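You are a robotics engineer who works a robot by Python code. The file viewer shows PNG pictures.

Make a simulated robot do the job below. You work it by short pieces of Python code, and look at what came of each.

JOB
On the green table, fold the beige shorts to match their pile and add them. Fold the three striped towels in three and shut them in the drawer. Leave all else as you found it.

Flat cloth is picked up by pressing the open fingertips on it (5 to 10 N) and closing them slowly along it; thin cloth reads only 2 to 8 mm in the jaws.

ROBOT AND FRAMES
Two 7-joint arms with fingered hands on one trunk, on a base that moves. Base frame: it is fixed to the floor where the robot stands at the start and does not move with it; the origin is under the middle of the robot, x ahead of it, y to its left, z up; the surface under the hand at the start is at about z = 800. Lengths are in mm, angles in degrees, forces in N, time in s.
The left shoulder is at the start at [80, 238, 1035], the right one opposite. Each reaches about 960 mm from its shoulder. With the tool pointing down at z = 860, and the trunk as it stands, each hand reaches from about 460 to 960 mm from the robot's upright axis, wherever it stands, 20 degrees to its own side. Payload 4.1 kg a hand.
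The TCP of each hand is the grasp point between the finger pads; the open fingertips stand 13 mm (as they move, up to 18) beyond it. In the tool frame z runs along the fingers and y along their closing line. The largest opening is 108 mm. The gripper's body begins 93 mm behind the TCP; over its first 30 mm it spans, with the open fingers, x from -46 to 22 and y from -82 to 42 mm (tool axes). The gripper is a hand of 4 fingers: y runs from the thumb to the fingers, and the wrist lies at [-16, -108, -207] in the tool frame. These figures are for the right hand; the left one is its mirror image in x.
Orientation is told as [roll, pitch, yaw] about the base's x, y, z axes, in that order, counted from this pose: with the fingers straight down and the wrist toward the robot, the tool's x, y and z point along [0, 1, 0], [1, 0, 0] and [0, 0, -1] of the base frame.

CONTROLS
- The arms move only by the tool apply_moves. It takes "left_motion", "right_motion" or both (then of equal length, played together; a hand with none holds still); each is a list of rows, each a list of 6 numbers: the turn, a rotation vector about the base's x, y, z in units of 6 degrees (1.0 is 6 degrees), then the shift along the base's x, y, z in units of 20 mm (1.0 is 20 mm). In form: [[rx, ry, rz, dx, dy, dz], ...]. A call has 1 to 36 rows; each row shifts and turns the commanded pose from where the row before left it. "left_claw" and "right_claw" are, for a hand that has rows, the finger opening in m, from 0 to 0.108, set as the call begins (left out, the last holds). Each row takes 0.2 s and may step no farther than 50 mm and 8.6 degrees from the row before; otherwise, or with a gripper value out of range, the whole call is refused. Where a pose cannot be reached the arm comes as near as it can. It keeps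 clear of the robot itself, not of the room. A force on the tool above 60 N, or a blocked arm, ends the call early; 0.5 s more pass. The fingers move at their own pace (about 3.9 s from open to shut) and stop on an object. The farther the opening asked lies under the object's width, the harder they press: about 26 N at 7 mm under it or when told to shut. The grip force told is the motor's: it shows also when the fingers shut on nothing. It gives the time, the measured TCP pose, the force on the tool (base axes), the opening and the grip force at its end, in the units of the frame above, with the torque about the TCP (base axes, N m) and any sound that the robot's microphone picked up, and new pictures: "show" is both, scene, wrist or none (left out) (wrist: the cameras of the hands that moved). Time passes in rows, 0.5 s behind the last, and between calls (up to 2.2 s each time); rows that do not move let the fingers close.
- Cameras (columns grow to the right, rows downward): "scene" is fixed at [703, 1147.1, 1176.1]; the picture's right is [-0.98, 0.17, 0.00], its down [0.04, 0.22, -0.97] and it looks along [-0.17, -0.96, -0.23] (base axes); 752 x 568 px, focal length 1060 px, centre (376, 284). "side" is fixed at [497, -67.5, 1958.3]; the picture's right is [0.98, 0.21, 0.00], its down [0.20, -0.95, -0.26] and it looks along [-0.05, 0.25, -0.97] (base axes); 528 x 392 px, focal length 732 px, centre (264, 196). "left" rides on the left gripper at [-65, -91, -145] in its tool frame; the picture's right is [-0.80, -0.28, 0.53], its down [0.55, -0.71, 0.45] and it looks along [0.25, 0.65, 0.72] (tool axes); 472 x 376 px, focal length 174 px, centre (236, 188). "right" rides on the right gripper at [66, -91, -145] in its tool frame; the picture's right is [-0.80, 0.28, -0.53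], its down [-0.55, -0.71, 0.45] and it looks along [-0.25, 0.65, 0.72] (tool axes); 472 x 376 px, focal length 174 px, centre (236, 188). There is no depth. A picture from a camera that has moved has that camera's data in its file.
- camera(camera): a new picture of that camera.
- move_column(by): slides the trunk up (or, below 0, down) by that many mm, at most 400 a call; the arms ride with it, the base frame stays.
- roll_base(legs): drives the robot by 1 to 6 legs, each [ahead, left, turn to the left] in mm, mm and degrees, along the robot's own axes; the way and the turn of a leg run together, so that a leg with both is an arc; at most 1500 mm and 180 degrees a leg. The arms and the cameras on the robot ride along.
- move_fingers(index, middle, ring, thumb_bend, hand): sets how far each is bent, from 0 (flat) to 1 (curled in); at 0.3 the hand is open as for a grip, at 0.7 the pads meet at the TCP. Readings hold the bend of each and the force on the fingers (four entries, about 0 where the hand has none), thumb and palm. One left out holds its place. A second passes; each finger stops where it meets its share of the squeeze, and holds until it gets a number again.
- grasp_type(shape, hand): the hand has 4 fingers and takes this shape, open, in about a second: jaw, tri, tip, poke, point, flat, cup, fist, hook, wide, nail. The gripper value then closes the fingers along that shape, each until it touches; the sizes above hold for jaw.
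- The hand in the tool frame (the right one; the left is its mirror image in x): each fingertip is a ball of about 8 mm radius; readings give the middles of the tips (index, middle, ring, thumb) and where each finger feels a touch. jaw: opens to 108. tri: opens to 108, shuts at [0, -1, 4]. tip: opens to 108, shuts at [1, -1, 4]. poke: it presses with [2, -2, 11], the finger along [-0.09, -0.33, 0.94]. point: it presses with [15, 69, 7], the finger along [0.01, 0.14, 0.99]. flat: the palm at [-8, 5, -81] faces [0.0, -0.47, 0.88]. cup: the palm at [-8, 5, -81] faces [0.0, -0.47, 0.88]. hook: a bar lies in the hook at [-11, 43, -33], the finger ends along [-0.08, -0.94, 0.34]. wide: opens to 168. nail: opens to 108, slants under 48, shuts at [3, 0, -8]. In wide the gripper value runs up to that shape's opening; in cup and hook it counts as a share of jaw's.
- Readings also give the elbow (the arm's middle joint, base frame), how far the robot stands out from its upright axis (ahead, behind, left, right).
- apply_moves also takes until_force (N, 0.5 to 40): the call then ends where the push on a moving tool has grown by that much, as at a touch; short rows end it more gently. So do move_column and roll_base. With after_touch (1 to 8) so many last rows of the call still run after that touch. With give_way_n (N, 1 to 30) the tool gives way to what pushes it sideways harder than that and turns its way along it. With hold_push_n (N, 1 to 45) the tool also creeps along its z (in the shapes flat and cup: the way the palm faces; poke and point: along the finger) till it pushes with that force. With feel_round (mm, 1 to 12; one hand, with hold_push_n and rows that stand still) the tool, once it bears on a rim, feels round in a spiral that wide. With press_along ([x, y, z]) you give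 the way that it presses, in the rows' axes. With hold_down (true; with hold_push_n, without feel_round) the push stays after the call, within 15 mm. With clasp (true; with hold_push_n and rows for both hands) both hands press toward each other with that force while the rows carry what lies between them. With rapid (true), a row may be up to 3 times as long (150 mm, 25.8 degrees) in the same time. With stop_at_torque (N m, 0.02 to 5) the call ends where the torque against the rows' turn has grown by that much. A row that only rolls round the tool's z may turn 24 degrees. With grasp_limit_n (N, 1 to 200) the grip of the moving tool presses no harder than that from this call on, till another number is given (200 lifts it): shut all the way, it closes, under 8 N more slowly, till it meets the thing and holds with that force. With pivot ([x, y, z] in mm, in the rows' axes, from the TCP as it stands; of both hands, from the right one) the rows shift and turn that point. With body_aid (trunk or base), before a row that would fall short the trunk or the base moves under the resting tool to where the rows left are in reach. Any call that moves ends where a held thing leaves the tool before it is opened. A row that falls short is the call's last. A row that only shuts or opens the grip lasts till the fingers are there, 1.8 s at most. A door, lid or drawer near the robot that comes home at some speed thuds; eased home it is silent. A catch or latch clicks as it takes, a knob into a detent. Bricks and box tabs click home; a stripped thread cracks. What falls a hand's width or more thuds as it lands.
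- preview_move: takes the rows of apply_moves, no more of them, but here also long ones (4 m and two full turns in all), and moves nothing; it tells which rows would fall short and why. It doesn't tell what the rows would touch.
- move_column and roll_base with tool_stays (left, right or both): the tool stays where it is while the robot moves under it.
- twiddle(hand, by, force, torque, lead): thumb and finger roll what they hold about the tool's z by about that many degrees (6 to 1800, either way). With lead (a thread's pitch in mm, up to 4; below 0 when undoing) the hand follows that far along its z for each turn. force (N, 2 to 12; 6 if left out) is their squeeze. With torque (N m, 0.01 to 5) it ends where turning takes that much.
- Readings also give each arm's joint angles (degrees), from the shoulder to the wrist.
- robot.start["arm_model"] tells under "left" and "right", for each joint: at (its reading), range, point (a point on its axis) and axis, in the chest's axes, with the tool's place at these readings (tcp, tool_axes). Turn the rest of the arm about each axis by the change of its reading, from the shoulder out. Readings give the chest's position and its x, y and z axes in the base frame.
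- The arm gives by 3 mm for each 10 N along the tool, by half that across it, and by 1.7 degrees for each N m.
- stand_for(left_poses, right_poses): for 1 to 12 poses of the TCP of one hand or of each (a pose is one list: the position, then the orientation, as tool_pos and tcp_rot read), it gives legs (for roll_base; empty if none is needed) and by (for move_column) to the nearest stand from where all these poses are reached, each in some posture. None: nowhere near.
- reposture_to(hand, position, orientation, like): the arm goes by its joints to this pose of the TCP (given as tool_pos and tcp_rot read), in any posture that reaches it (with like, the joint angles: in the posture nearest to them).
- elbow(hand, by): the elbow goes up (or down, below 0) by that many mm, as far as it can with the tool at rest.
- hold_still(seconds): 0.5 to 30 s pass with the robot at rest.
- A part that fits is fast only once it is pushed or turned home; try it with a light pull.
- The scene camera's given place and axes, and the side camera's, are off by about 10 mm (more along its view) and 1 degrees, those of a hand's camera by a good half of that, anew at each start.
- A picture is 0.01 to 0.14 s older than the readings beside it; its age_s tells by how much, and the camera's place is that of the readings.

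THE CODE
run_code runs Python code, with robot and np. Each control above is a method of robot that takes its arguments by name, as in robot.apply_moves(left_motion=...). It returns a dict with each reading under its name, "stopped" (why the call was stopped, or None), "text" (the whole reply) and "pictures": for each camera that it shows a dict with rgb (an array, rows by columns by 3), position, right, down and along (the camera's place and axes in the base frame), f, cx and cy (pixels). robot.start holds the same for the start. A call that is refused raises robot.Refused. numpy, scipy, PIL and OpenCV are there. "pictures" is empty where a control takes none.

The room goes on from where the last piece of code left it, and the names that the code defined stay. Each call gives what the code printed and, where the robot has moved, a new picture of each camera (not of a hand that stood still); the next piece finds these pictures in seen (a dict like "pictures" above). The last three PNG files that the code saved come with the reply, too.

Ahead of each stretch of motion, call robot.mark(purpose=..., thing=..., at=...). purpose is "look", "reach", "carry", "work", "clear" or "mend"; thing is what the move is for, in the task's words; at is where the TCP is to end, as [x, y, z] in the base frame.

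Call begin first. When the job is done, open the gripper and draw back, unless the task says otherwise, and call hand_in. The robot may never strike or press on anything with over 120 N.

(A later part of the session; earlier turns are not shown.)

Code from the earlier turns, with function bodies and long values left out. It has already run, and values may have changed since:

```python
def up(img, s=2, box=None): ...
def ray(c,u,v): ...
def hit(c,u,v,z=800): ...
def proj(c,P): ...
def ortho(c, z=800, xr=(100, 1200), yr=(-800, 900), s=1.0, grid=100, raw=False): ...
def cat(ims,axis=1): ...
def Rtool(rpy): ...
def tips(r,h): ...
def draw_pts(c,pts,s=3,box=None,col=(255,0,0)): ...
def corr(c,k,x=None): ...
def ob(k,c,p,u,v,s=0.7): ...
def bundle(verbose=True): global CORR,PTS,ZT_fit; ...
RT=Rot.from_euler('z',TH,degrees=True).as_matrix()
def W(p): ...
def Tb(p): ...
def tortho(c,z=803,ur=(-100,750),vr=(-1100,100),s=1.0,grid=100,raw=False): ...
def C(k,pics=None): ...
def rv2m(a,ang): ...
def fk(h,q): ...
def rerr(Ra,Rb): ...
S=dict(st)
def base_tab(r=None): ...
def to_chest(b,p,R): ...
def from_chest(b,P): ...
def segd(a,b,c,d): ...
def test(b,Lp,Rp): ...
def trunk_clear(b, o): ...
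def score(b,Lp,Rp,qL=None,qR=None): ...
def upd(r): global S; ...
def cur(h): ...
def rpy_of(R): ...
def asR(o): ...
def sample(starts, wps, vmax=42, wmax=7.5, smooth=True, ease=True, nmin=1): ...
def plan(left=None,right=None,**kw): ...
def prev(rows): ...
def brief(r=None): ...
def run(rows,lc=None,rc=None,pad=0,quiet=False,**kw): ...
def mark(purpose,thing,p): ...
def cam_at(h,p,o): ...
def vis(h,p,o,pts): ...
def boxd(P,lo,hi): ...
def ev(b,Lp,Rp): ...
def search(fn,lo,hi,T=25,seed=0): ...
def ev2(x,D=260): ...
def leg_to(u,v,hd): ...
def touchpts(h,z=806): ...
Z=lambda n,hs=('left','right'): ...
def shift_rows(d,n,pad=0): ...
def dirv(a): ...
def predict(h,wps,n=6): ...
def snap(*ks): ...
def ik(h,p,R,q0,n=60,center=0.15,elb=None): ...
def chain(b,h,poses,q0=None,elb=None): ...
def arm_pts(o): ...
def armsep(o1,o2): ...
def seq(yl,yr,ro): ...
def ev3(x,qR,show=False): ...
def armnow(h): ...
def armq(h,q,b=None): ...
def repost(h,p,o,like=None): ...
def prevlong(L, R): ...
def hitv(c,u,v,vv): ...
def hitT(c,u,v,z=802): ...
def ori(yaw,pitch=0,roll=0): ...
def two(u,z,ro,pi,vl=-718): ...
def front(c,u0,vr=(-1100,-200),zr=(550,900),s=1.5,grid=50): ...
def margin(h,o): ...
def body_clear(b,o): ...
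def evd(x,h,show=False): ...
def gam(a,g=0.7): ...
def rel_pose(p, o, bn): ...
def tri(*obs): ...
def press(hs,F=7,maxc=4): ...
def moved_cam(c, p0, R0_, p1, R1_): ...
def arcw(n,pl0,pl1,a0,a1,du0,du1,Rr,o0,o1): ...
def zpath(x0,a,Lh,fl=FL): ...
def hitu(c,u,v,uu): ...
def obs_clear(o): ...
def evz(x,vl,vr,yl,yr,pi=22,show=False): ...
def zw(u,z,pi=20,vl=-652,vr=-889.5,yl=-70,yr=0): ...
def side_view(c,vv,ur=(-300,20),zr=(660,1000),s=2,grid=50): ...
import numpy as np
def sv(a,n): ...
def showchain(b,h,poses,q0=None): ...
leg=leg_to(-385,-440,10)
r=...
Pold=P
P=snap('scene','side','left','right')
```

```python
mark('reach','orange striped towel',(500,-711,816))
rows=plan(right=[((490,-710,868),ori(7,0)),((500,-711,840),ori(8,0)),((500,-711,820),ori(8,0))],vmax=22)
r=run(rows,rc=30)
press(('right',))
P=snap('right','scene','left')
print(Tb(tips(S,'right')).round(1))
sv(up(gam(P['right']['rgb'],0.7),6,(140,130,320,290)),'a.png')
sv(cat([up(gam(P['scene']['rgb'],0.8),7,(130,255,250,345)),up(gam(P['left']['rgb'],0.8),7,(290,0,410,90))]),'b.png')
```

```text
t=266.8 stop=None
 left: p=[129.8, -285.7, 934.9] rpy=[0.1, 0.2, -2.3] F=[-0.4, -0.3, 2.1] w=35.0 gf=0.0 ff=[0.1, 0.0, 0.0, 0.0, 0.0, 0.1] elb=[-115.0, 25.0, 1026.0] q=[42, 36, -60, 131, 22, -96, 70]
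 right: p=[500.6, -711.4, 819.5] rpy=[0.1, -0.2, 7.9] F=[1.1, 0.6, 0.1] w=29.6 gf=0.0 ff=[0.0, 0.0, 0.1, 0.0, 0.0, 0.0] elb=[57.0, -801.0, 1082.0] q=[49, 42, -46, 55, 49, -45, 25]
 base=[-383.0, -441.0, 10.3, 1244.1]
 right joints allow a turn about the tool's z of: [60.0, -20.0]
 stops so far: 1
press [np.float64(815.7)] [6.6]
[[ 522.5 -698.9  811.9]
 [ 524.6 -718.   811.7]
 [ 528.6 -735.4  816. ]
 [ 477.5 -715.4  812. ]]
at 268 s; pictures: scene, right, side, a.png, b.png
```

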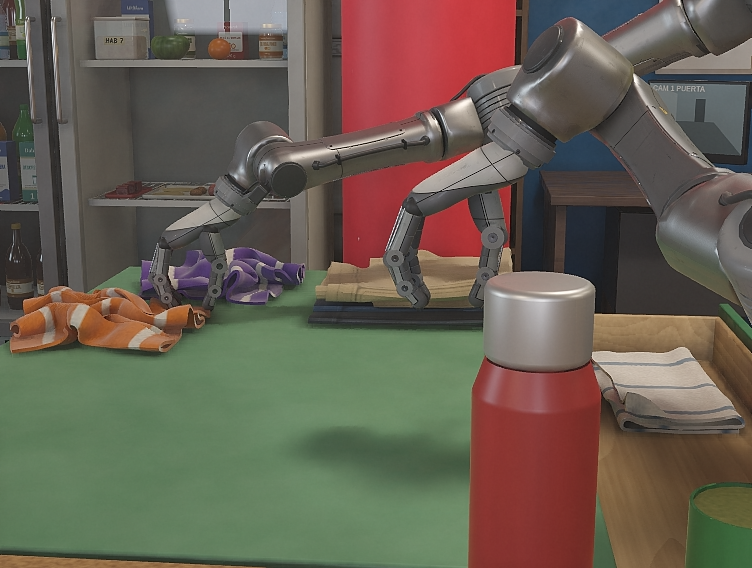

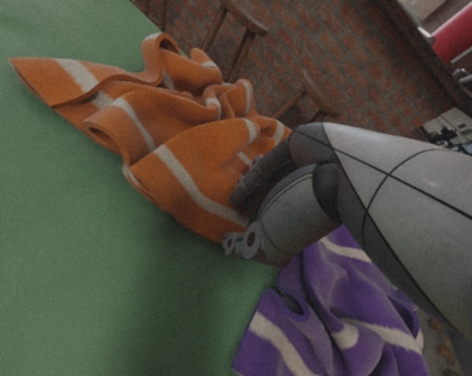

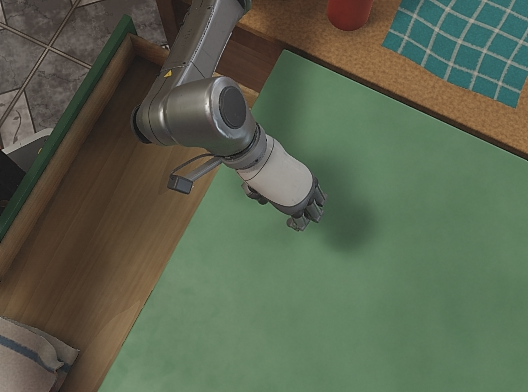

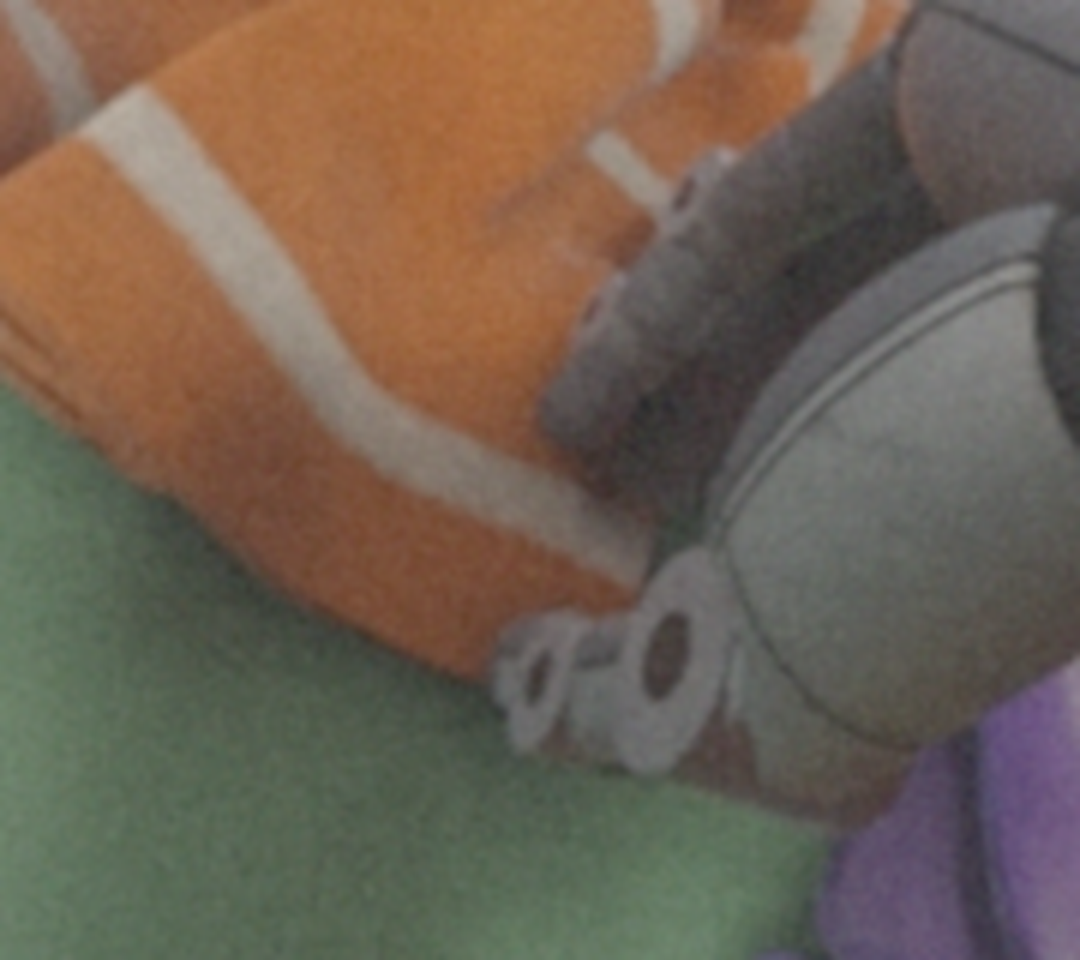

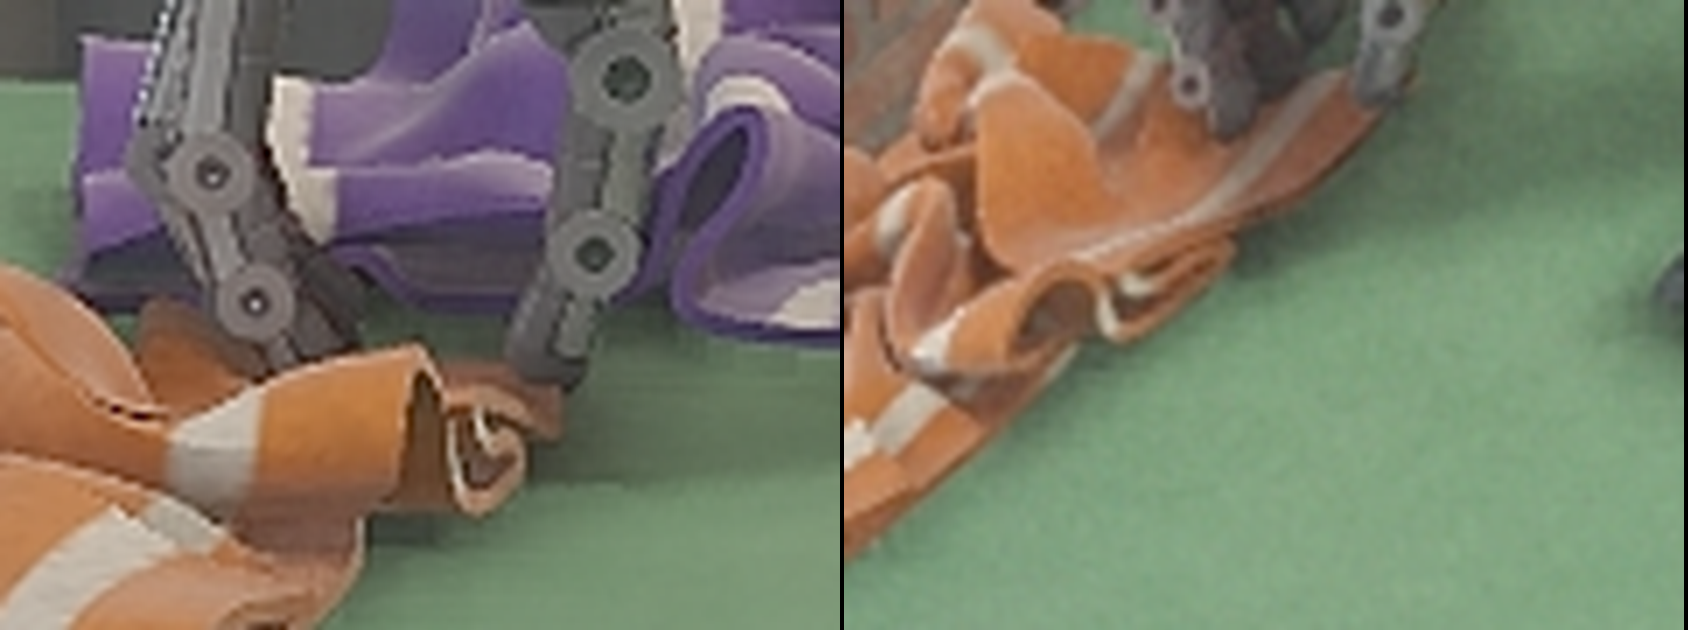

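```python
r=run(Z(9,('right',)),rc=0,hold_push_n=7)
P=snap('right','scene','left')
sv(up(gam(P['right']['rgb'],0.7),6,(140,130,320,290)),'a.png')
sv(cat([up(gam(P['scene']['rgb'],0.8),7,(130,255,250,345)),up(gam(P['left']['rgb'],0.8),7,(290,0,410,90))]),'b.png')
```

```text
t=271.9 stop=None
 left: p=[129.6, -285.2, 935.1] rpy=[0.1, 0.2, -2.3] F=[-0.2, -0.6, 1.8] w=35.0 gf=0.1 ff=[0.0, 0.1, 0.0, 0.0, 0.1, 0.1] elb=[-115.0, 25.0, 1026.0] q=[42, 36, -59, 131, 22, -96, 70]
 right: p=[501.3, -711.1, 816.7] rpy=[0.1, -0.3, 7.9] F=[-0.2, -0.1, 6.1] w=0.0 gf=26.1 ff=[0.1, 0.1, 0.1, 0.0, 0.0, 0.1] elb=[58.0, -798.0, 1081.0] q=[49, 41, -46, 54, 49, -45, 24]
 base=[-383.0, -441.0, 10.3, 1244.1]
 left_mean force: [-0.25, -0.79, 1.88]
 right_mean force: [-0.09, -0.5, 6.66]
 right joints allow a turn about the tool's z of: [60.0, -20.0]
 stops so far: 1
at 272 s; pictures: scene, right, side, a.png, b.png
```

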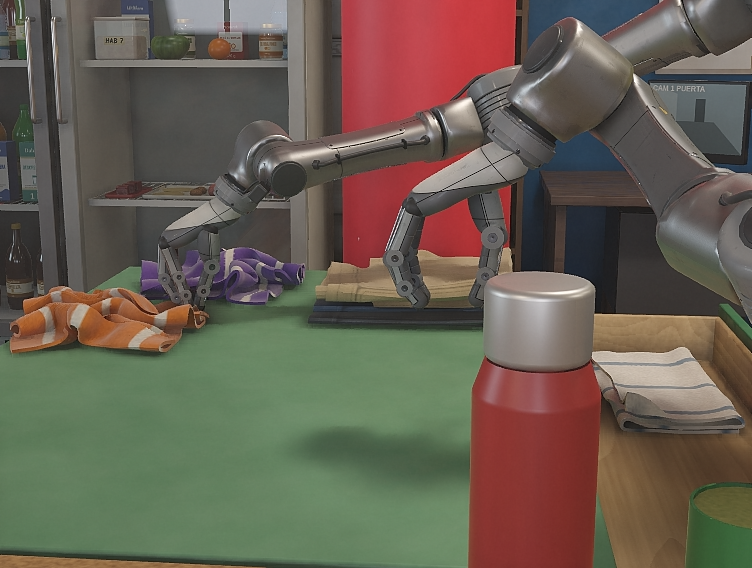

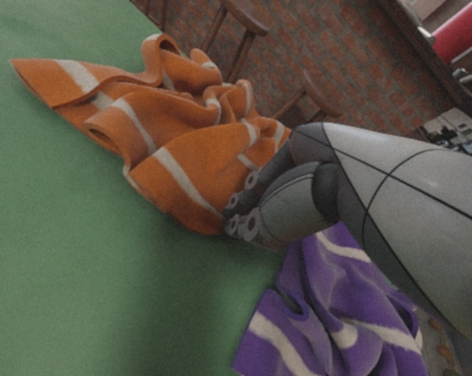

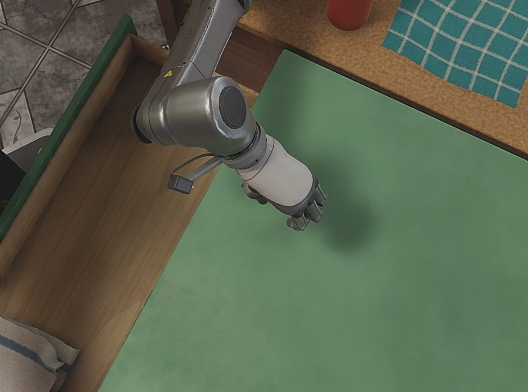

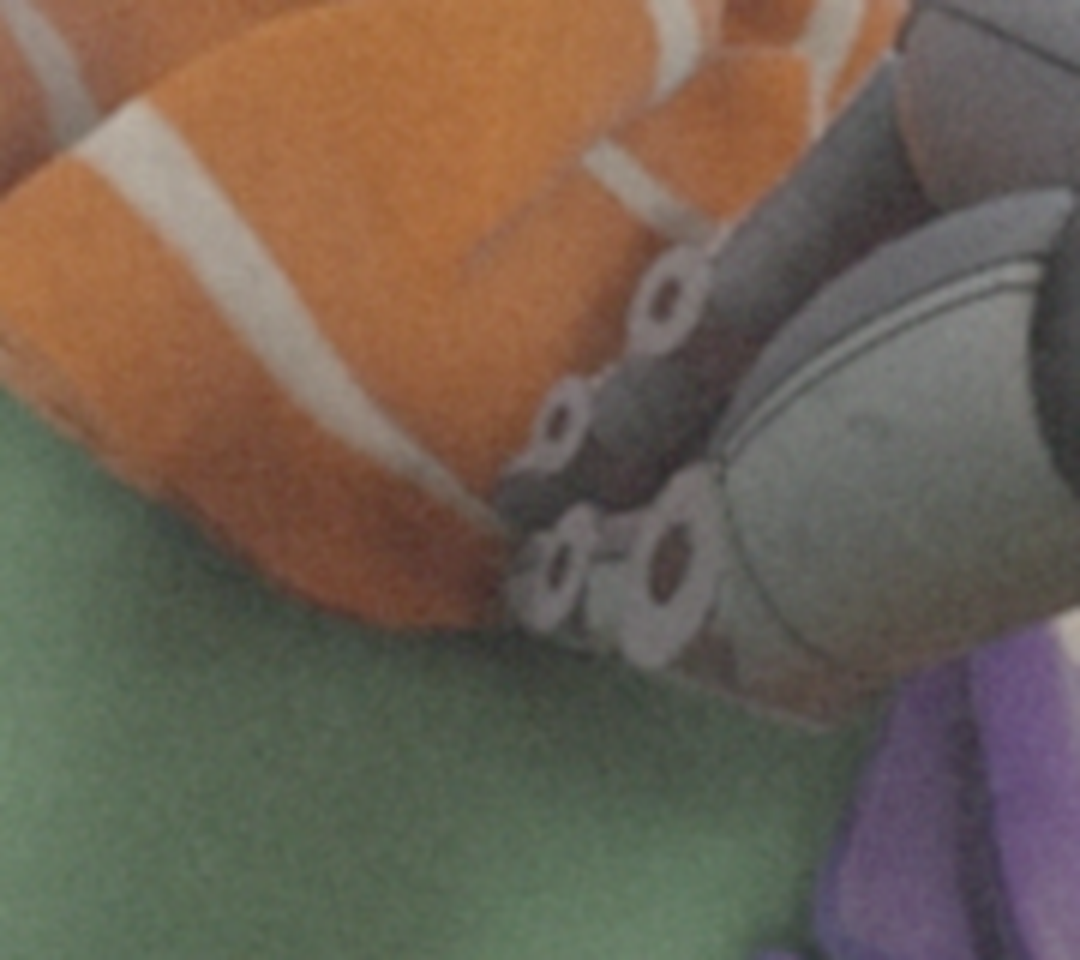

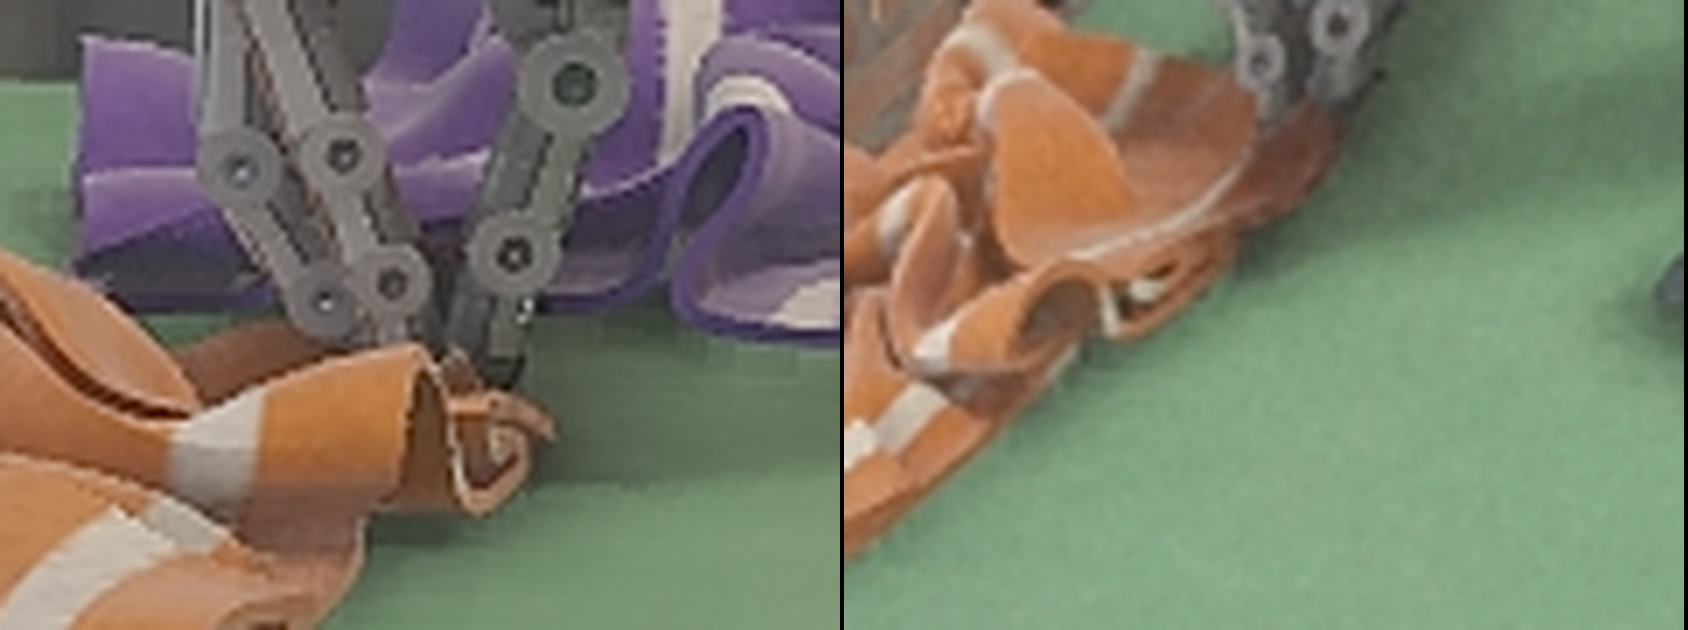

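```python
mark('carry','orange striped towel',(500,-711,988))
r=upd(robot.move_column(by=171)); brief(r)
```

```text
t=274.5 stop=None
 left: p=[130.7, -286.0, 1104.8] rpy=[0.1, 0.3, -2.3] F=[1.0, -0.9, -0.8] w=35.0 gf=0.1 ff=[0.0, 0.0, 0.0, 0.0, 0.1, 0.0] elb=[-116.0, 24.0, 1197.0] q=[42, 36, -60, 131, 22, -96, 70]
 right: p=[501.2, -711.4, 982.1] rpy=[0.1, -0.2, 7.9] F=[1.2, -0.7, 0.2] w=0.0 gf=26.4 ff=[0.0, 0.0, 0.0, 0.1, 0.1, 0.0] elb=[57.0, -797.0, 1249.0] q=[48, 41, -46, 54, 49, -44, 24]
 base=[-383.0, -441.0, 10.3, 1415.3]
 stops so far: 1
at 275 s; pictures: scene, right, left, side
```

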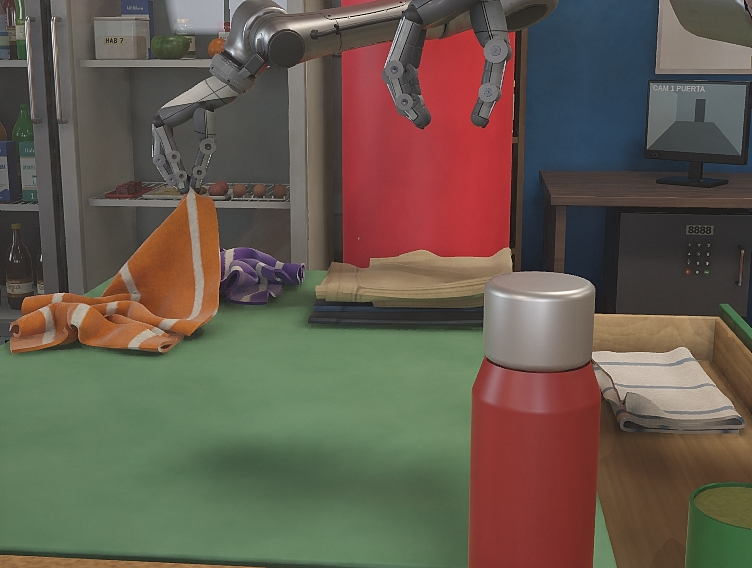

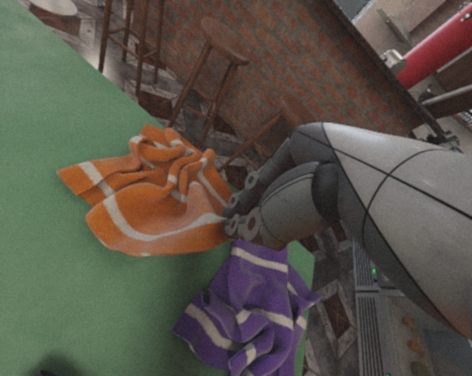

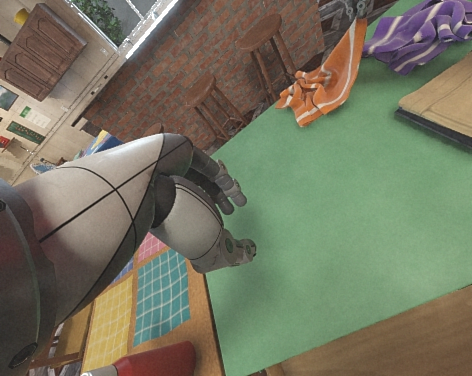

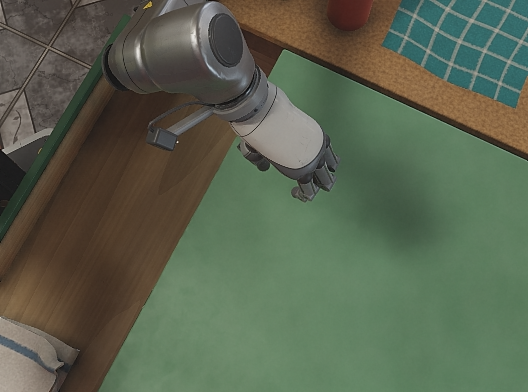

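```python
Rw=[((480,-630,1120),ori(20,0)),((400,-535,1255),ori(42,0)),((300,-460,1345),ori(68,0))]
Lw=[((150,-270,1105),ori(-2,0,-20)),((170,-250,1105),ori(-2,0,-42)),((190,-230,1105),ori(-2,0,-65))]
a=predict('right',Rw); b=predict('left',Lw); print([round(armsep(x,y)) for x,y in zip(a,b)])
rows=plan(left=Lw,right=Rw,vmax=32,wmax=6)
tx=prev(rows); print(tx)
```

```text
right (480, -630, 1120) err 0 elbow [  71. -819. 1301.] wrist [ 384. -682. 1327.] obs 240 q [ 54.  47. -45.  73.  55. -59.  23.]
right (400, -535, 1255) err 0 elbow [  81. -833. 1361.] wrist [ 330. -619. 1462.] obs 224 q [ 62.  53. -43.  93.  70. -71.  16.]
right (300, -460, 1345) err 0 elbow [  92. -823. 1413.] wrist [ 274. -566. 1552.] obs 231 q [ 71.  54. -41. 103.  88. -77.   4.]
left (150, -270, 1105) err 0 elbow [-171.   67. 1195.] wrist [  42. -180. 1293.] obs 240 q [ 34.  43. -50. 128.  31. -72.  70.]
left (170, -250, 1105) err 0 elbow [-220.   89. 1189.] wrist [  62.  -97. 1245.] obs 232 q [ 27.  47. -41. 121.  48. -47.  64.]
left (190, -230, 1105) err 0 elbow [-233.  101. 1198.] wrist [  82.  -34. 1174.] obs 170 q [ 25.  50. -39. 110.  84. -27.  42.]
[490, 509, 513]
every row is in reach
left fingertips at the last pose, as now bent (base frame): [[566.0, 199.0, 1112.0], [568.0, 207.0, 1096.0], [572.0, 217.0, 1081.0], [517.0, 220.0, 1102.0]]
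right fingertips at the last pose, as now bent (base frame): [[582.0, -29.0, 1343.0], [599.0, -37.0, 1342.0], [611.0, -54.0, 1346.0], [582.0, -44.0, 1343.0]]
at 275 s; pictures: scene, side
```

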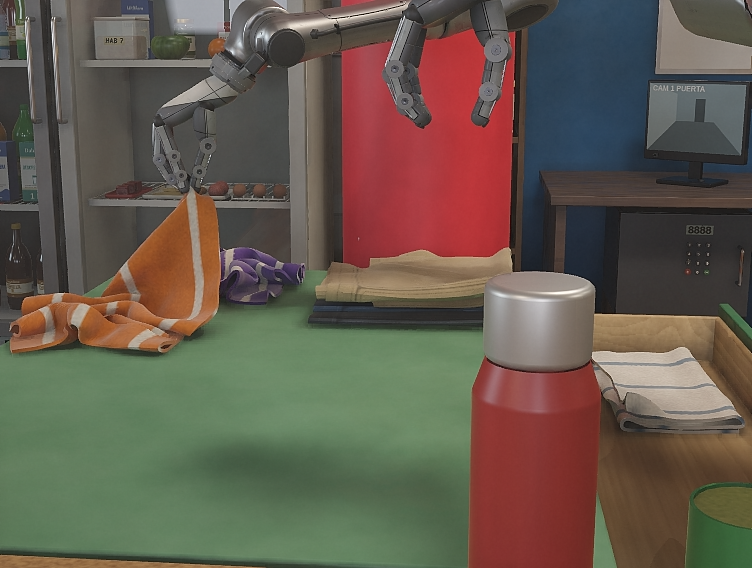

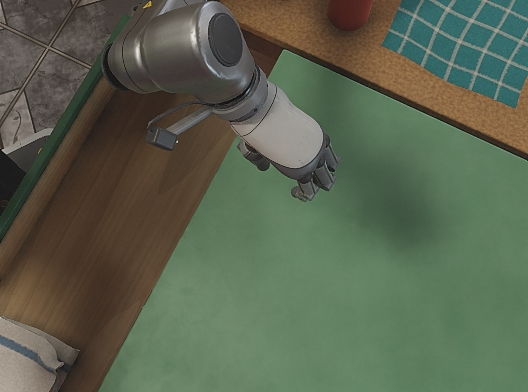

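```python
mark('carry','orange striped towel',(300,-460,1345))
r=run(rows,lc=42,pad=2)
```

```text
t=279.9 stop=None
 left: p=[189.8, -229.5, 1105.6] rpy=[-65.0, -1.8, -0.8] F=[0.7, -1.4, 1.5] w=40.8 gf=0.2 ff=[0.1, 0.0, 0.0, 0.0, 0.0, 0.1] elb=[-244.0, 89.0, 1175.0] q=[22, 47, -33, 112, 81, -32, 42]
 right: p=[299.1, -459.6, 1347.3] rpy=[-0.4, -0.1, 67.7] F=[0.5, 0.4, -1.3] w=0.0 gf=25.9 ff=[0.0, 0.0, 0.0, 0.1, 0.0, 0.0] elb=[93.0, -819.0, 1399.0] q=[69, 52, -37, 105, 86, -81, 6]
 base=[-383.0, -441.0, 10.3, 1415.1]
 left_mean force: [-0.31, -1.45, 1.53]
 right_mean force: [0.31, -0.14, -1.01]
 left joints allow a turn about the tool's z of: [180.0, -180.0]
 right joints allow a turn about the tool's z of: [200.0, -110.0]
 stops so far: 1
at 280 s; pictures: scene, right, left, side
```

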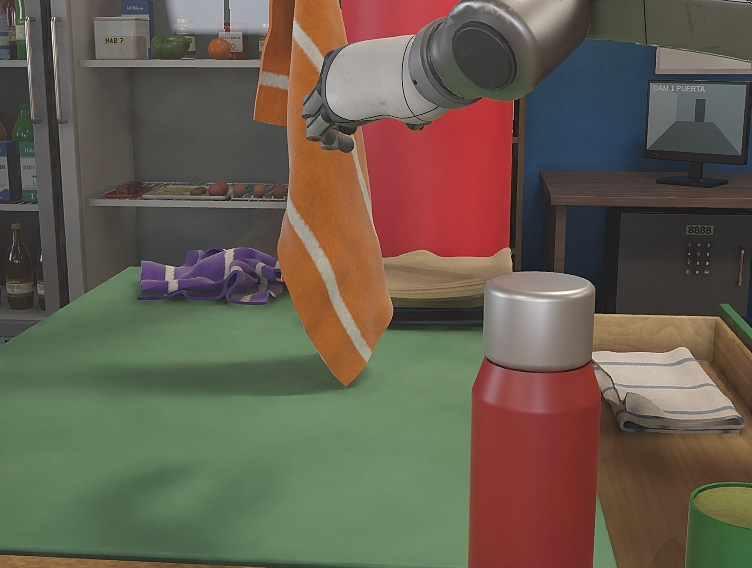

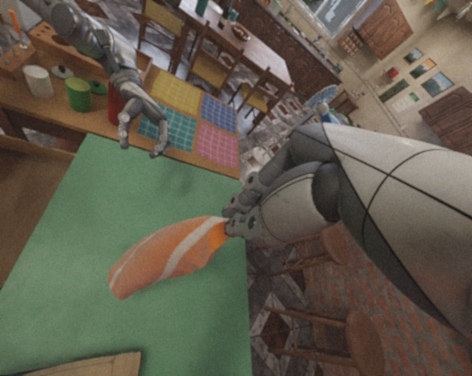

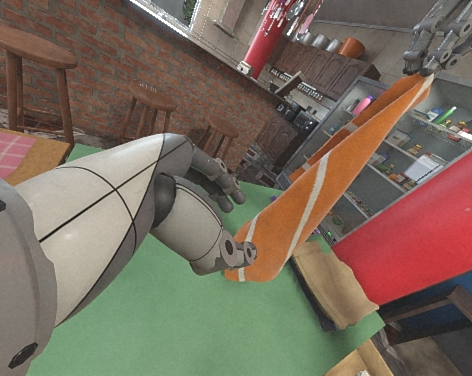

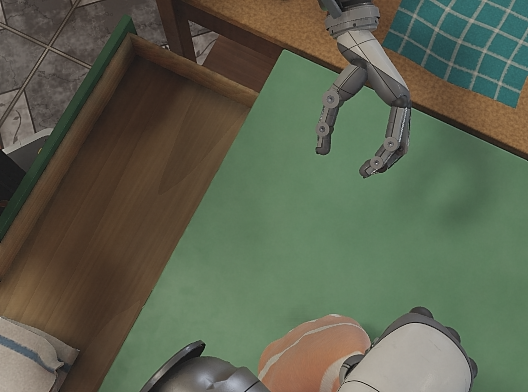

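```python
P=snap('scene','side','left','right')
sv(up(gam(P['scene']['rgb'],0.8),4,(220,0,420,250)),'a.png')
sv(up(gam(P['left']['rgb'],0.8),5,(210,50,450,290)),'b.png')
sv(cat([up(gam(P['right']['rgb'],0.8),6,(90,190,260,310)),up(gam(P['side']['rgb'],0.8),6,(240,272,400,392))]),'c.png')
```

```text
at 283 s; pictures: a.png, b.png, c.png
```

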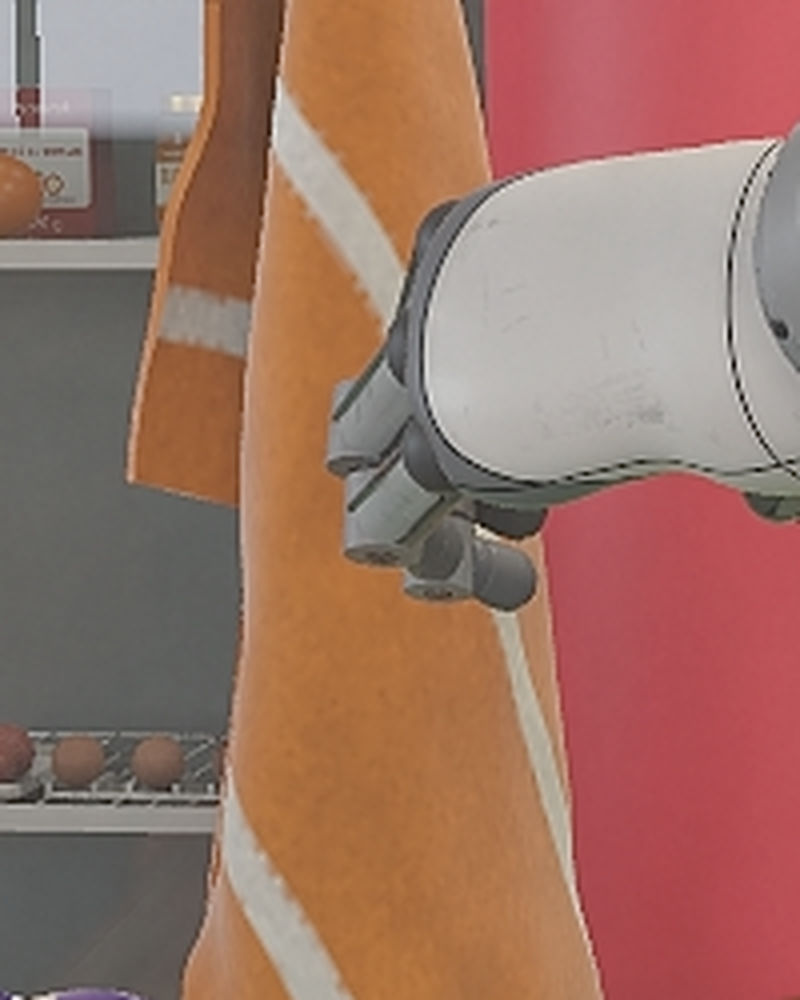

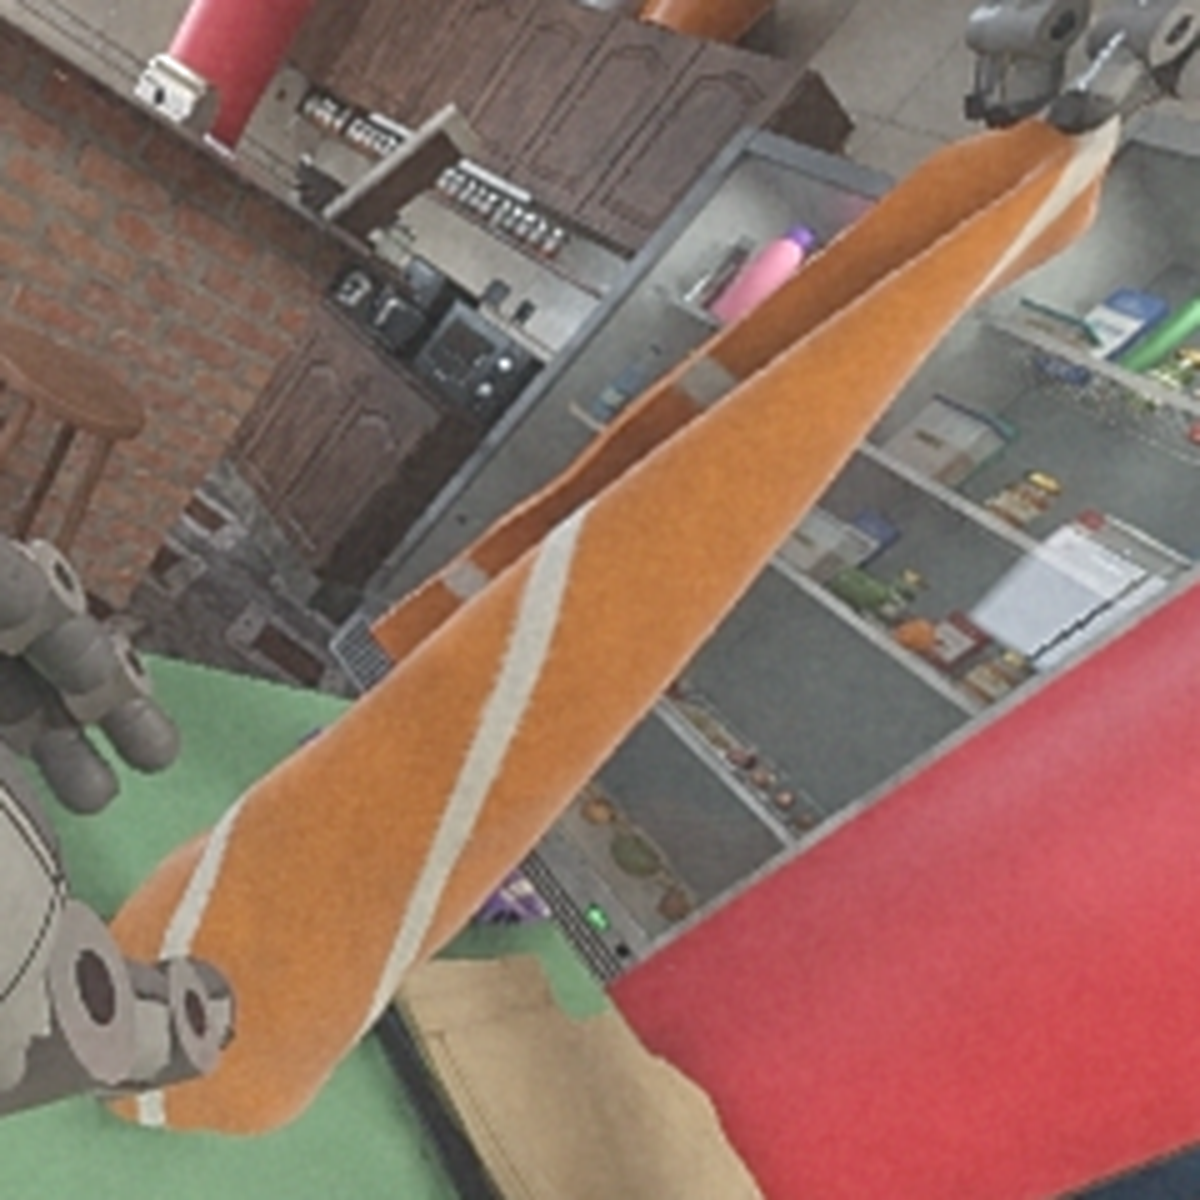

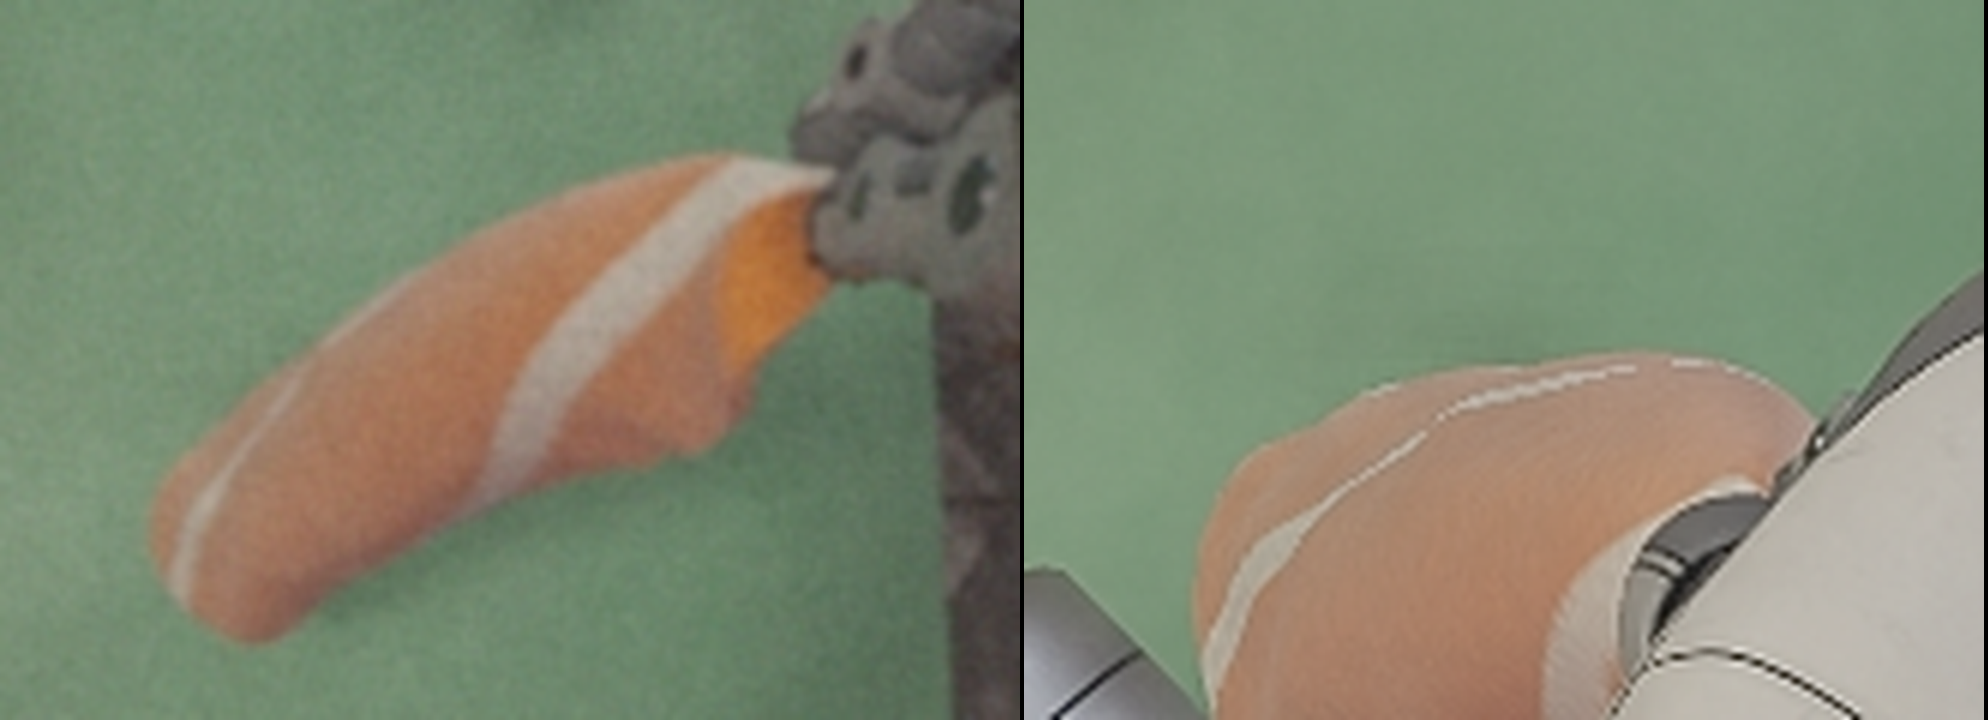

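```python
sc=lambda x,y:(P['scene'],220+x/4,y/4); lf=lambda x,y:(P['left'],210+x/5,50+y/5)
print('corner',tri(sc(128,482),lf(372,628)))
print('stripe end',tri(sc(160,310),lf(452,565)))
print('kink',tri(sc(205,120),lf(565,470)))
print('mid stripe at silhouette',tri(sc(277,110),lf(570,520)))
print('3rd stripe at silhouette',tri(sc(226,810),lf(232,812)))
print('TCP',cur('right')[0], tri((P['left'],210+1075/5,50+115/5),(P['right'],228,226)))
# bottom edge of flap: rays
for x,y in [(238,503),(245,330)]:
    print([hitv(P['scene'],220+x/4,y/4,vv).round() for vv in(-480,-500,-520)])
for x,y in [(395,660),(478,588)]:
    print([hitv(P['left'],210+x/5,50+y/5,vv).round() for vv in(-480,-500,-520)])
print('cams',Tb(P['left']['position']),Tb(P['scene']['position']))
print('bottom tip',[hitv(P['scene'],346,387,vv).round() for vv in(-400,-430,-460,-490)])
```

```text
corner (array([ 347.8, -433.3, 1087.7]), [0.9, 0.9])
stripe end (array([ 338.6, -435.8, 1132.9]), [1.0, 1.0])
kink (array([ 326.4, -436. , 1185.7]), [2.5, 2.5])
mid stripe at silhouette (array([ 303.1, -423.8, 1181.5]), [4.2, 4.2])
3rd stripe at silhouette (array([ 310.3, -389.7, 1002.2]), [6.1, 6.1])
TCP [ 299.05580505 -459.56810754 1347.3       ] (array([ 293.1, -464.8, 1340.1]), [3.2, 3.2])
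[array([ 327., -480., 1080.]), array([ 331., -500., 1078.]), array([ 335., -520., 1077.])]
[array([ 324., -480., 1127.]), array([ 328., -500., 1127.]), array([ 332., -520., 1126.])]
[array([ 360., -480., 1066.]), array([ 375., -500., 1058.]), array([ 389., -520., 1049.])]
[array([ 352., -480., 1121.]), array([ 366., -500., 1116.]), array([ 380., -520., 1110.])]
cams [  97.96100333 -122.60073674 1219.17204123] [ 105.88657856  701.02604877 1162.36218876]
bottom tip [array([ 244., -400.,  802.]), array([ 247., -430.,  792.]), array([ 251., -460.,  783.]), array([ 255., -490.,  773.])]
at 283 s; pictures: none, as the robot has not moved
```

```python
def linedir(c1,a1,b1,c2,a2,b2):
    n1=np.cross(ray(c1,*a1),ray(c1,*b1)); n2=np.cross(ray(c2,*a2),ray(c2,*b2)); n1/=np.linalg.norm(n1); n2/=np.linalg.norm(n2)
    d=np.cross(n1,n2); s=np.linalg.norm(d); d=RT.T@d/s
    return d.round(2),'sin',round(s,2),'az',round(np.degrees(np.arctan2(d[1],d[0])))
print(linedir(P['scene'],sc(128,482)[1:],sc(238,503)[1:],P['left'],lf(372,628)[1:],lf(396,661)[1:]))
print(linedir(P['scene'],sc(160,310)[1:],sc(245,330)[1:],P['left'],lf(452,565)[1:],lf(476,590)[1:]))
sv(up(gam(P['left']['rgb'],0.7),16,(270,135,335,195)),'a.png')
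sv(up(gam(P['scene']['rgb'],0.7),8,(235,20,315,140)),'b.png')
```

```text
(array([0.89, 0.41, 0.2 ]), 'sin', np.float64(0.34), 'az', 25)
(array([0.62, 0.76, 0.19]), 'sin', np.float64(0.3), 'az', 50)
at 283 s; pictures: a.png, b.png
```

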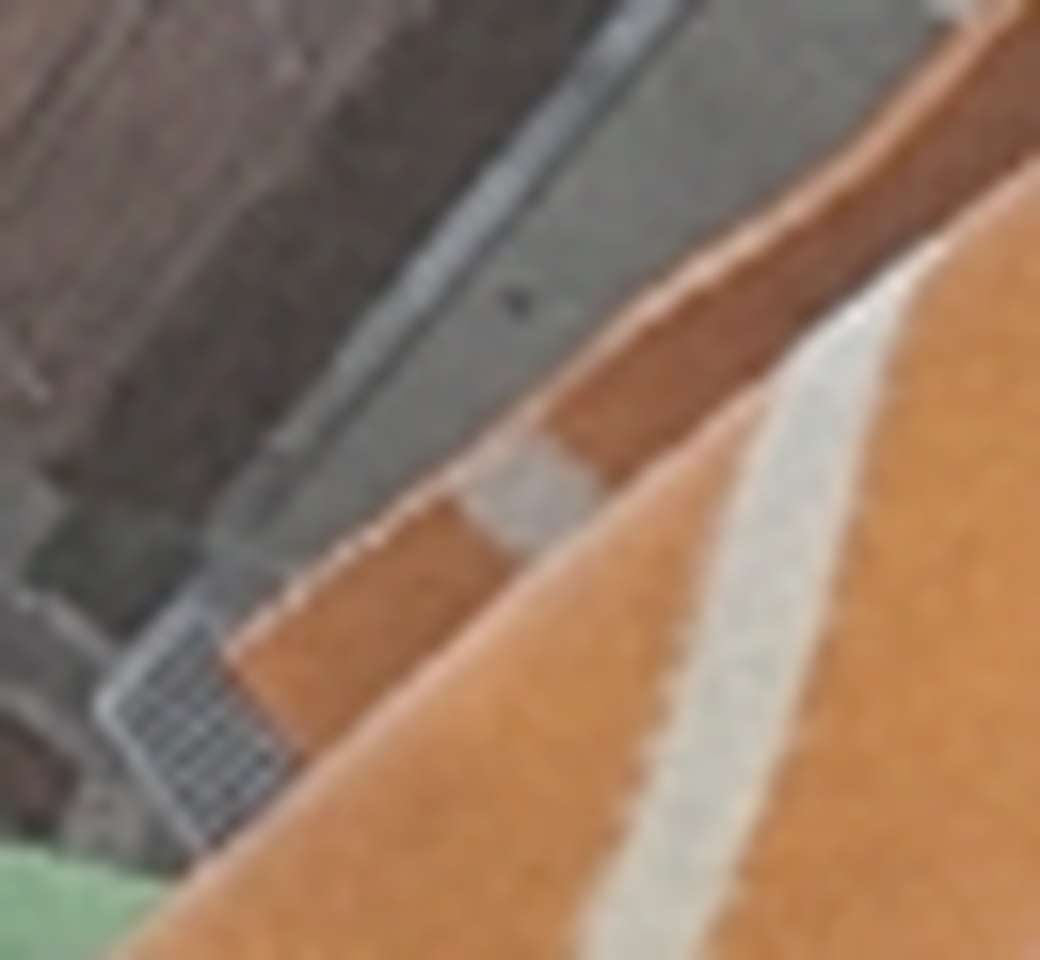

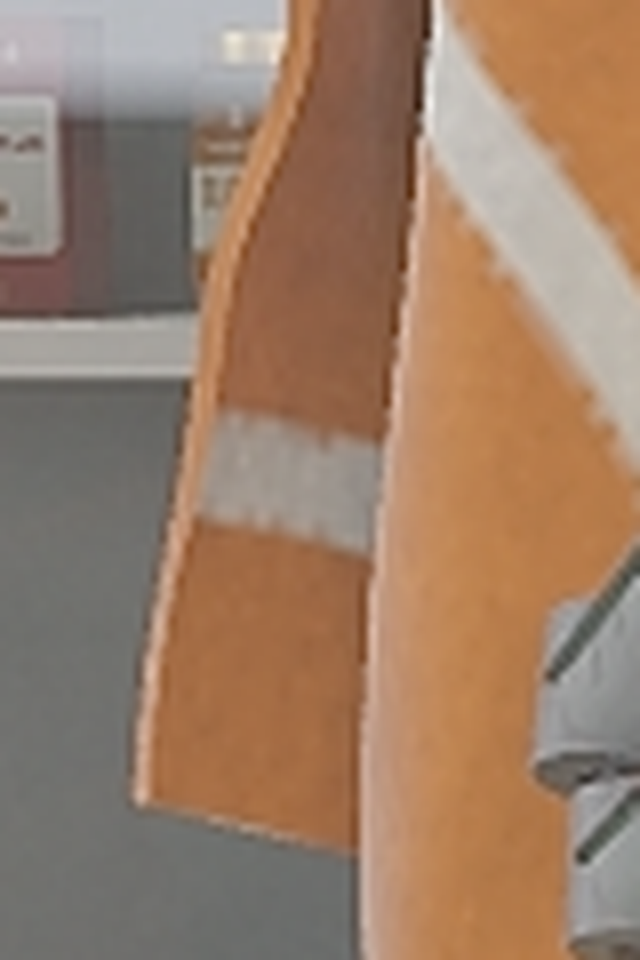

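```python
P0=P; pR0,RR0=cur('right')
Rw=[((272,-470,1366),ori(117,0))]
Lw=[((272,-315,1128),ori(-2,0,-82))]
a=predict('right',Rw); b=predict('left',Lw); print([round(armsep(x,y)) for x,y in zip(a,b)])
rows=plan(left=Lw,right=Rw,vmax=25,wmax=5)
tx=prev(rows); print(tx)
if tx is None or 'short' not in tx:
    pass
```

```text
right (272, -470, 1366) err 0 elbow [ 111. -778. 1433.] wrist [ 336. -559. 1573.] obs 271 q [ 76.  48. -37.  85. 115. -97. -46.]
left (272, -315, 1128) err 0 elbow [-163.   -3. 1139.] wrist [ 164. -107. 1137.] obs 184 q [ 30.  29. -30.  93.  97. -31.  29.]
[461]
every row is in reach
left fingertips at the last pose, as now bent (base frame): [[626.0, 97.0, 1136.0], [628.0, 100.0, 1119.0], [630.0, 105.0, 1101.0], [571.0, 115.0, 1125.0]]
right fingertips at the last pose, as now bent (base frame): [[550.0, -39.0, 1361.0], [566.0, -32.0, 1360.0], [587.0, -34.0, 1364.0], [561.0, -48.0, 1361.0]]
at 286 s; pictures: scene, side
```

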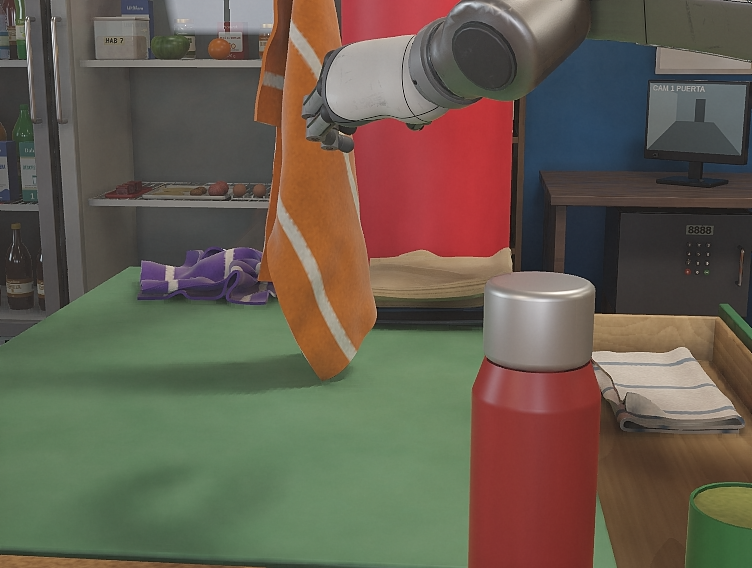

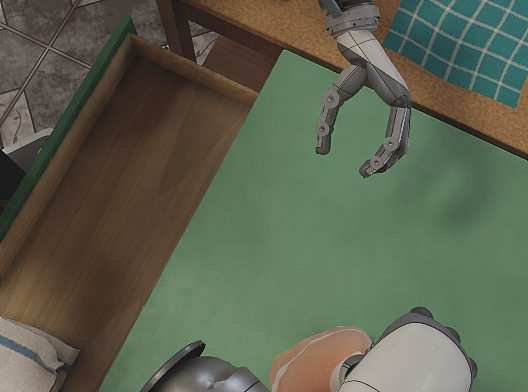

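```python
Pa=snap('scene','left'); Pb=snap('scene','left'); Pc=snap('scene','left')
sv(cat([up(gam(q['scene']['rgb'],0.8),2,(230,0,410,400)) for q in (P0,Pa,Pb,Pc)]),'a.png')
sv(up(gam(Pc['left']['rgb'],0.8),5,(210,50,450,290)),'b.png')
sv(up(gam(Pc['scene']['rgb'],0.8),4,(220,0,420,300)),'c.png')
```

```text
at 288 s; pictures: a.png, b.png, c.png
```

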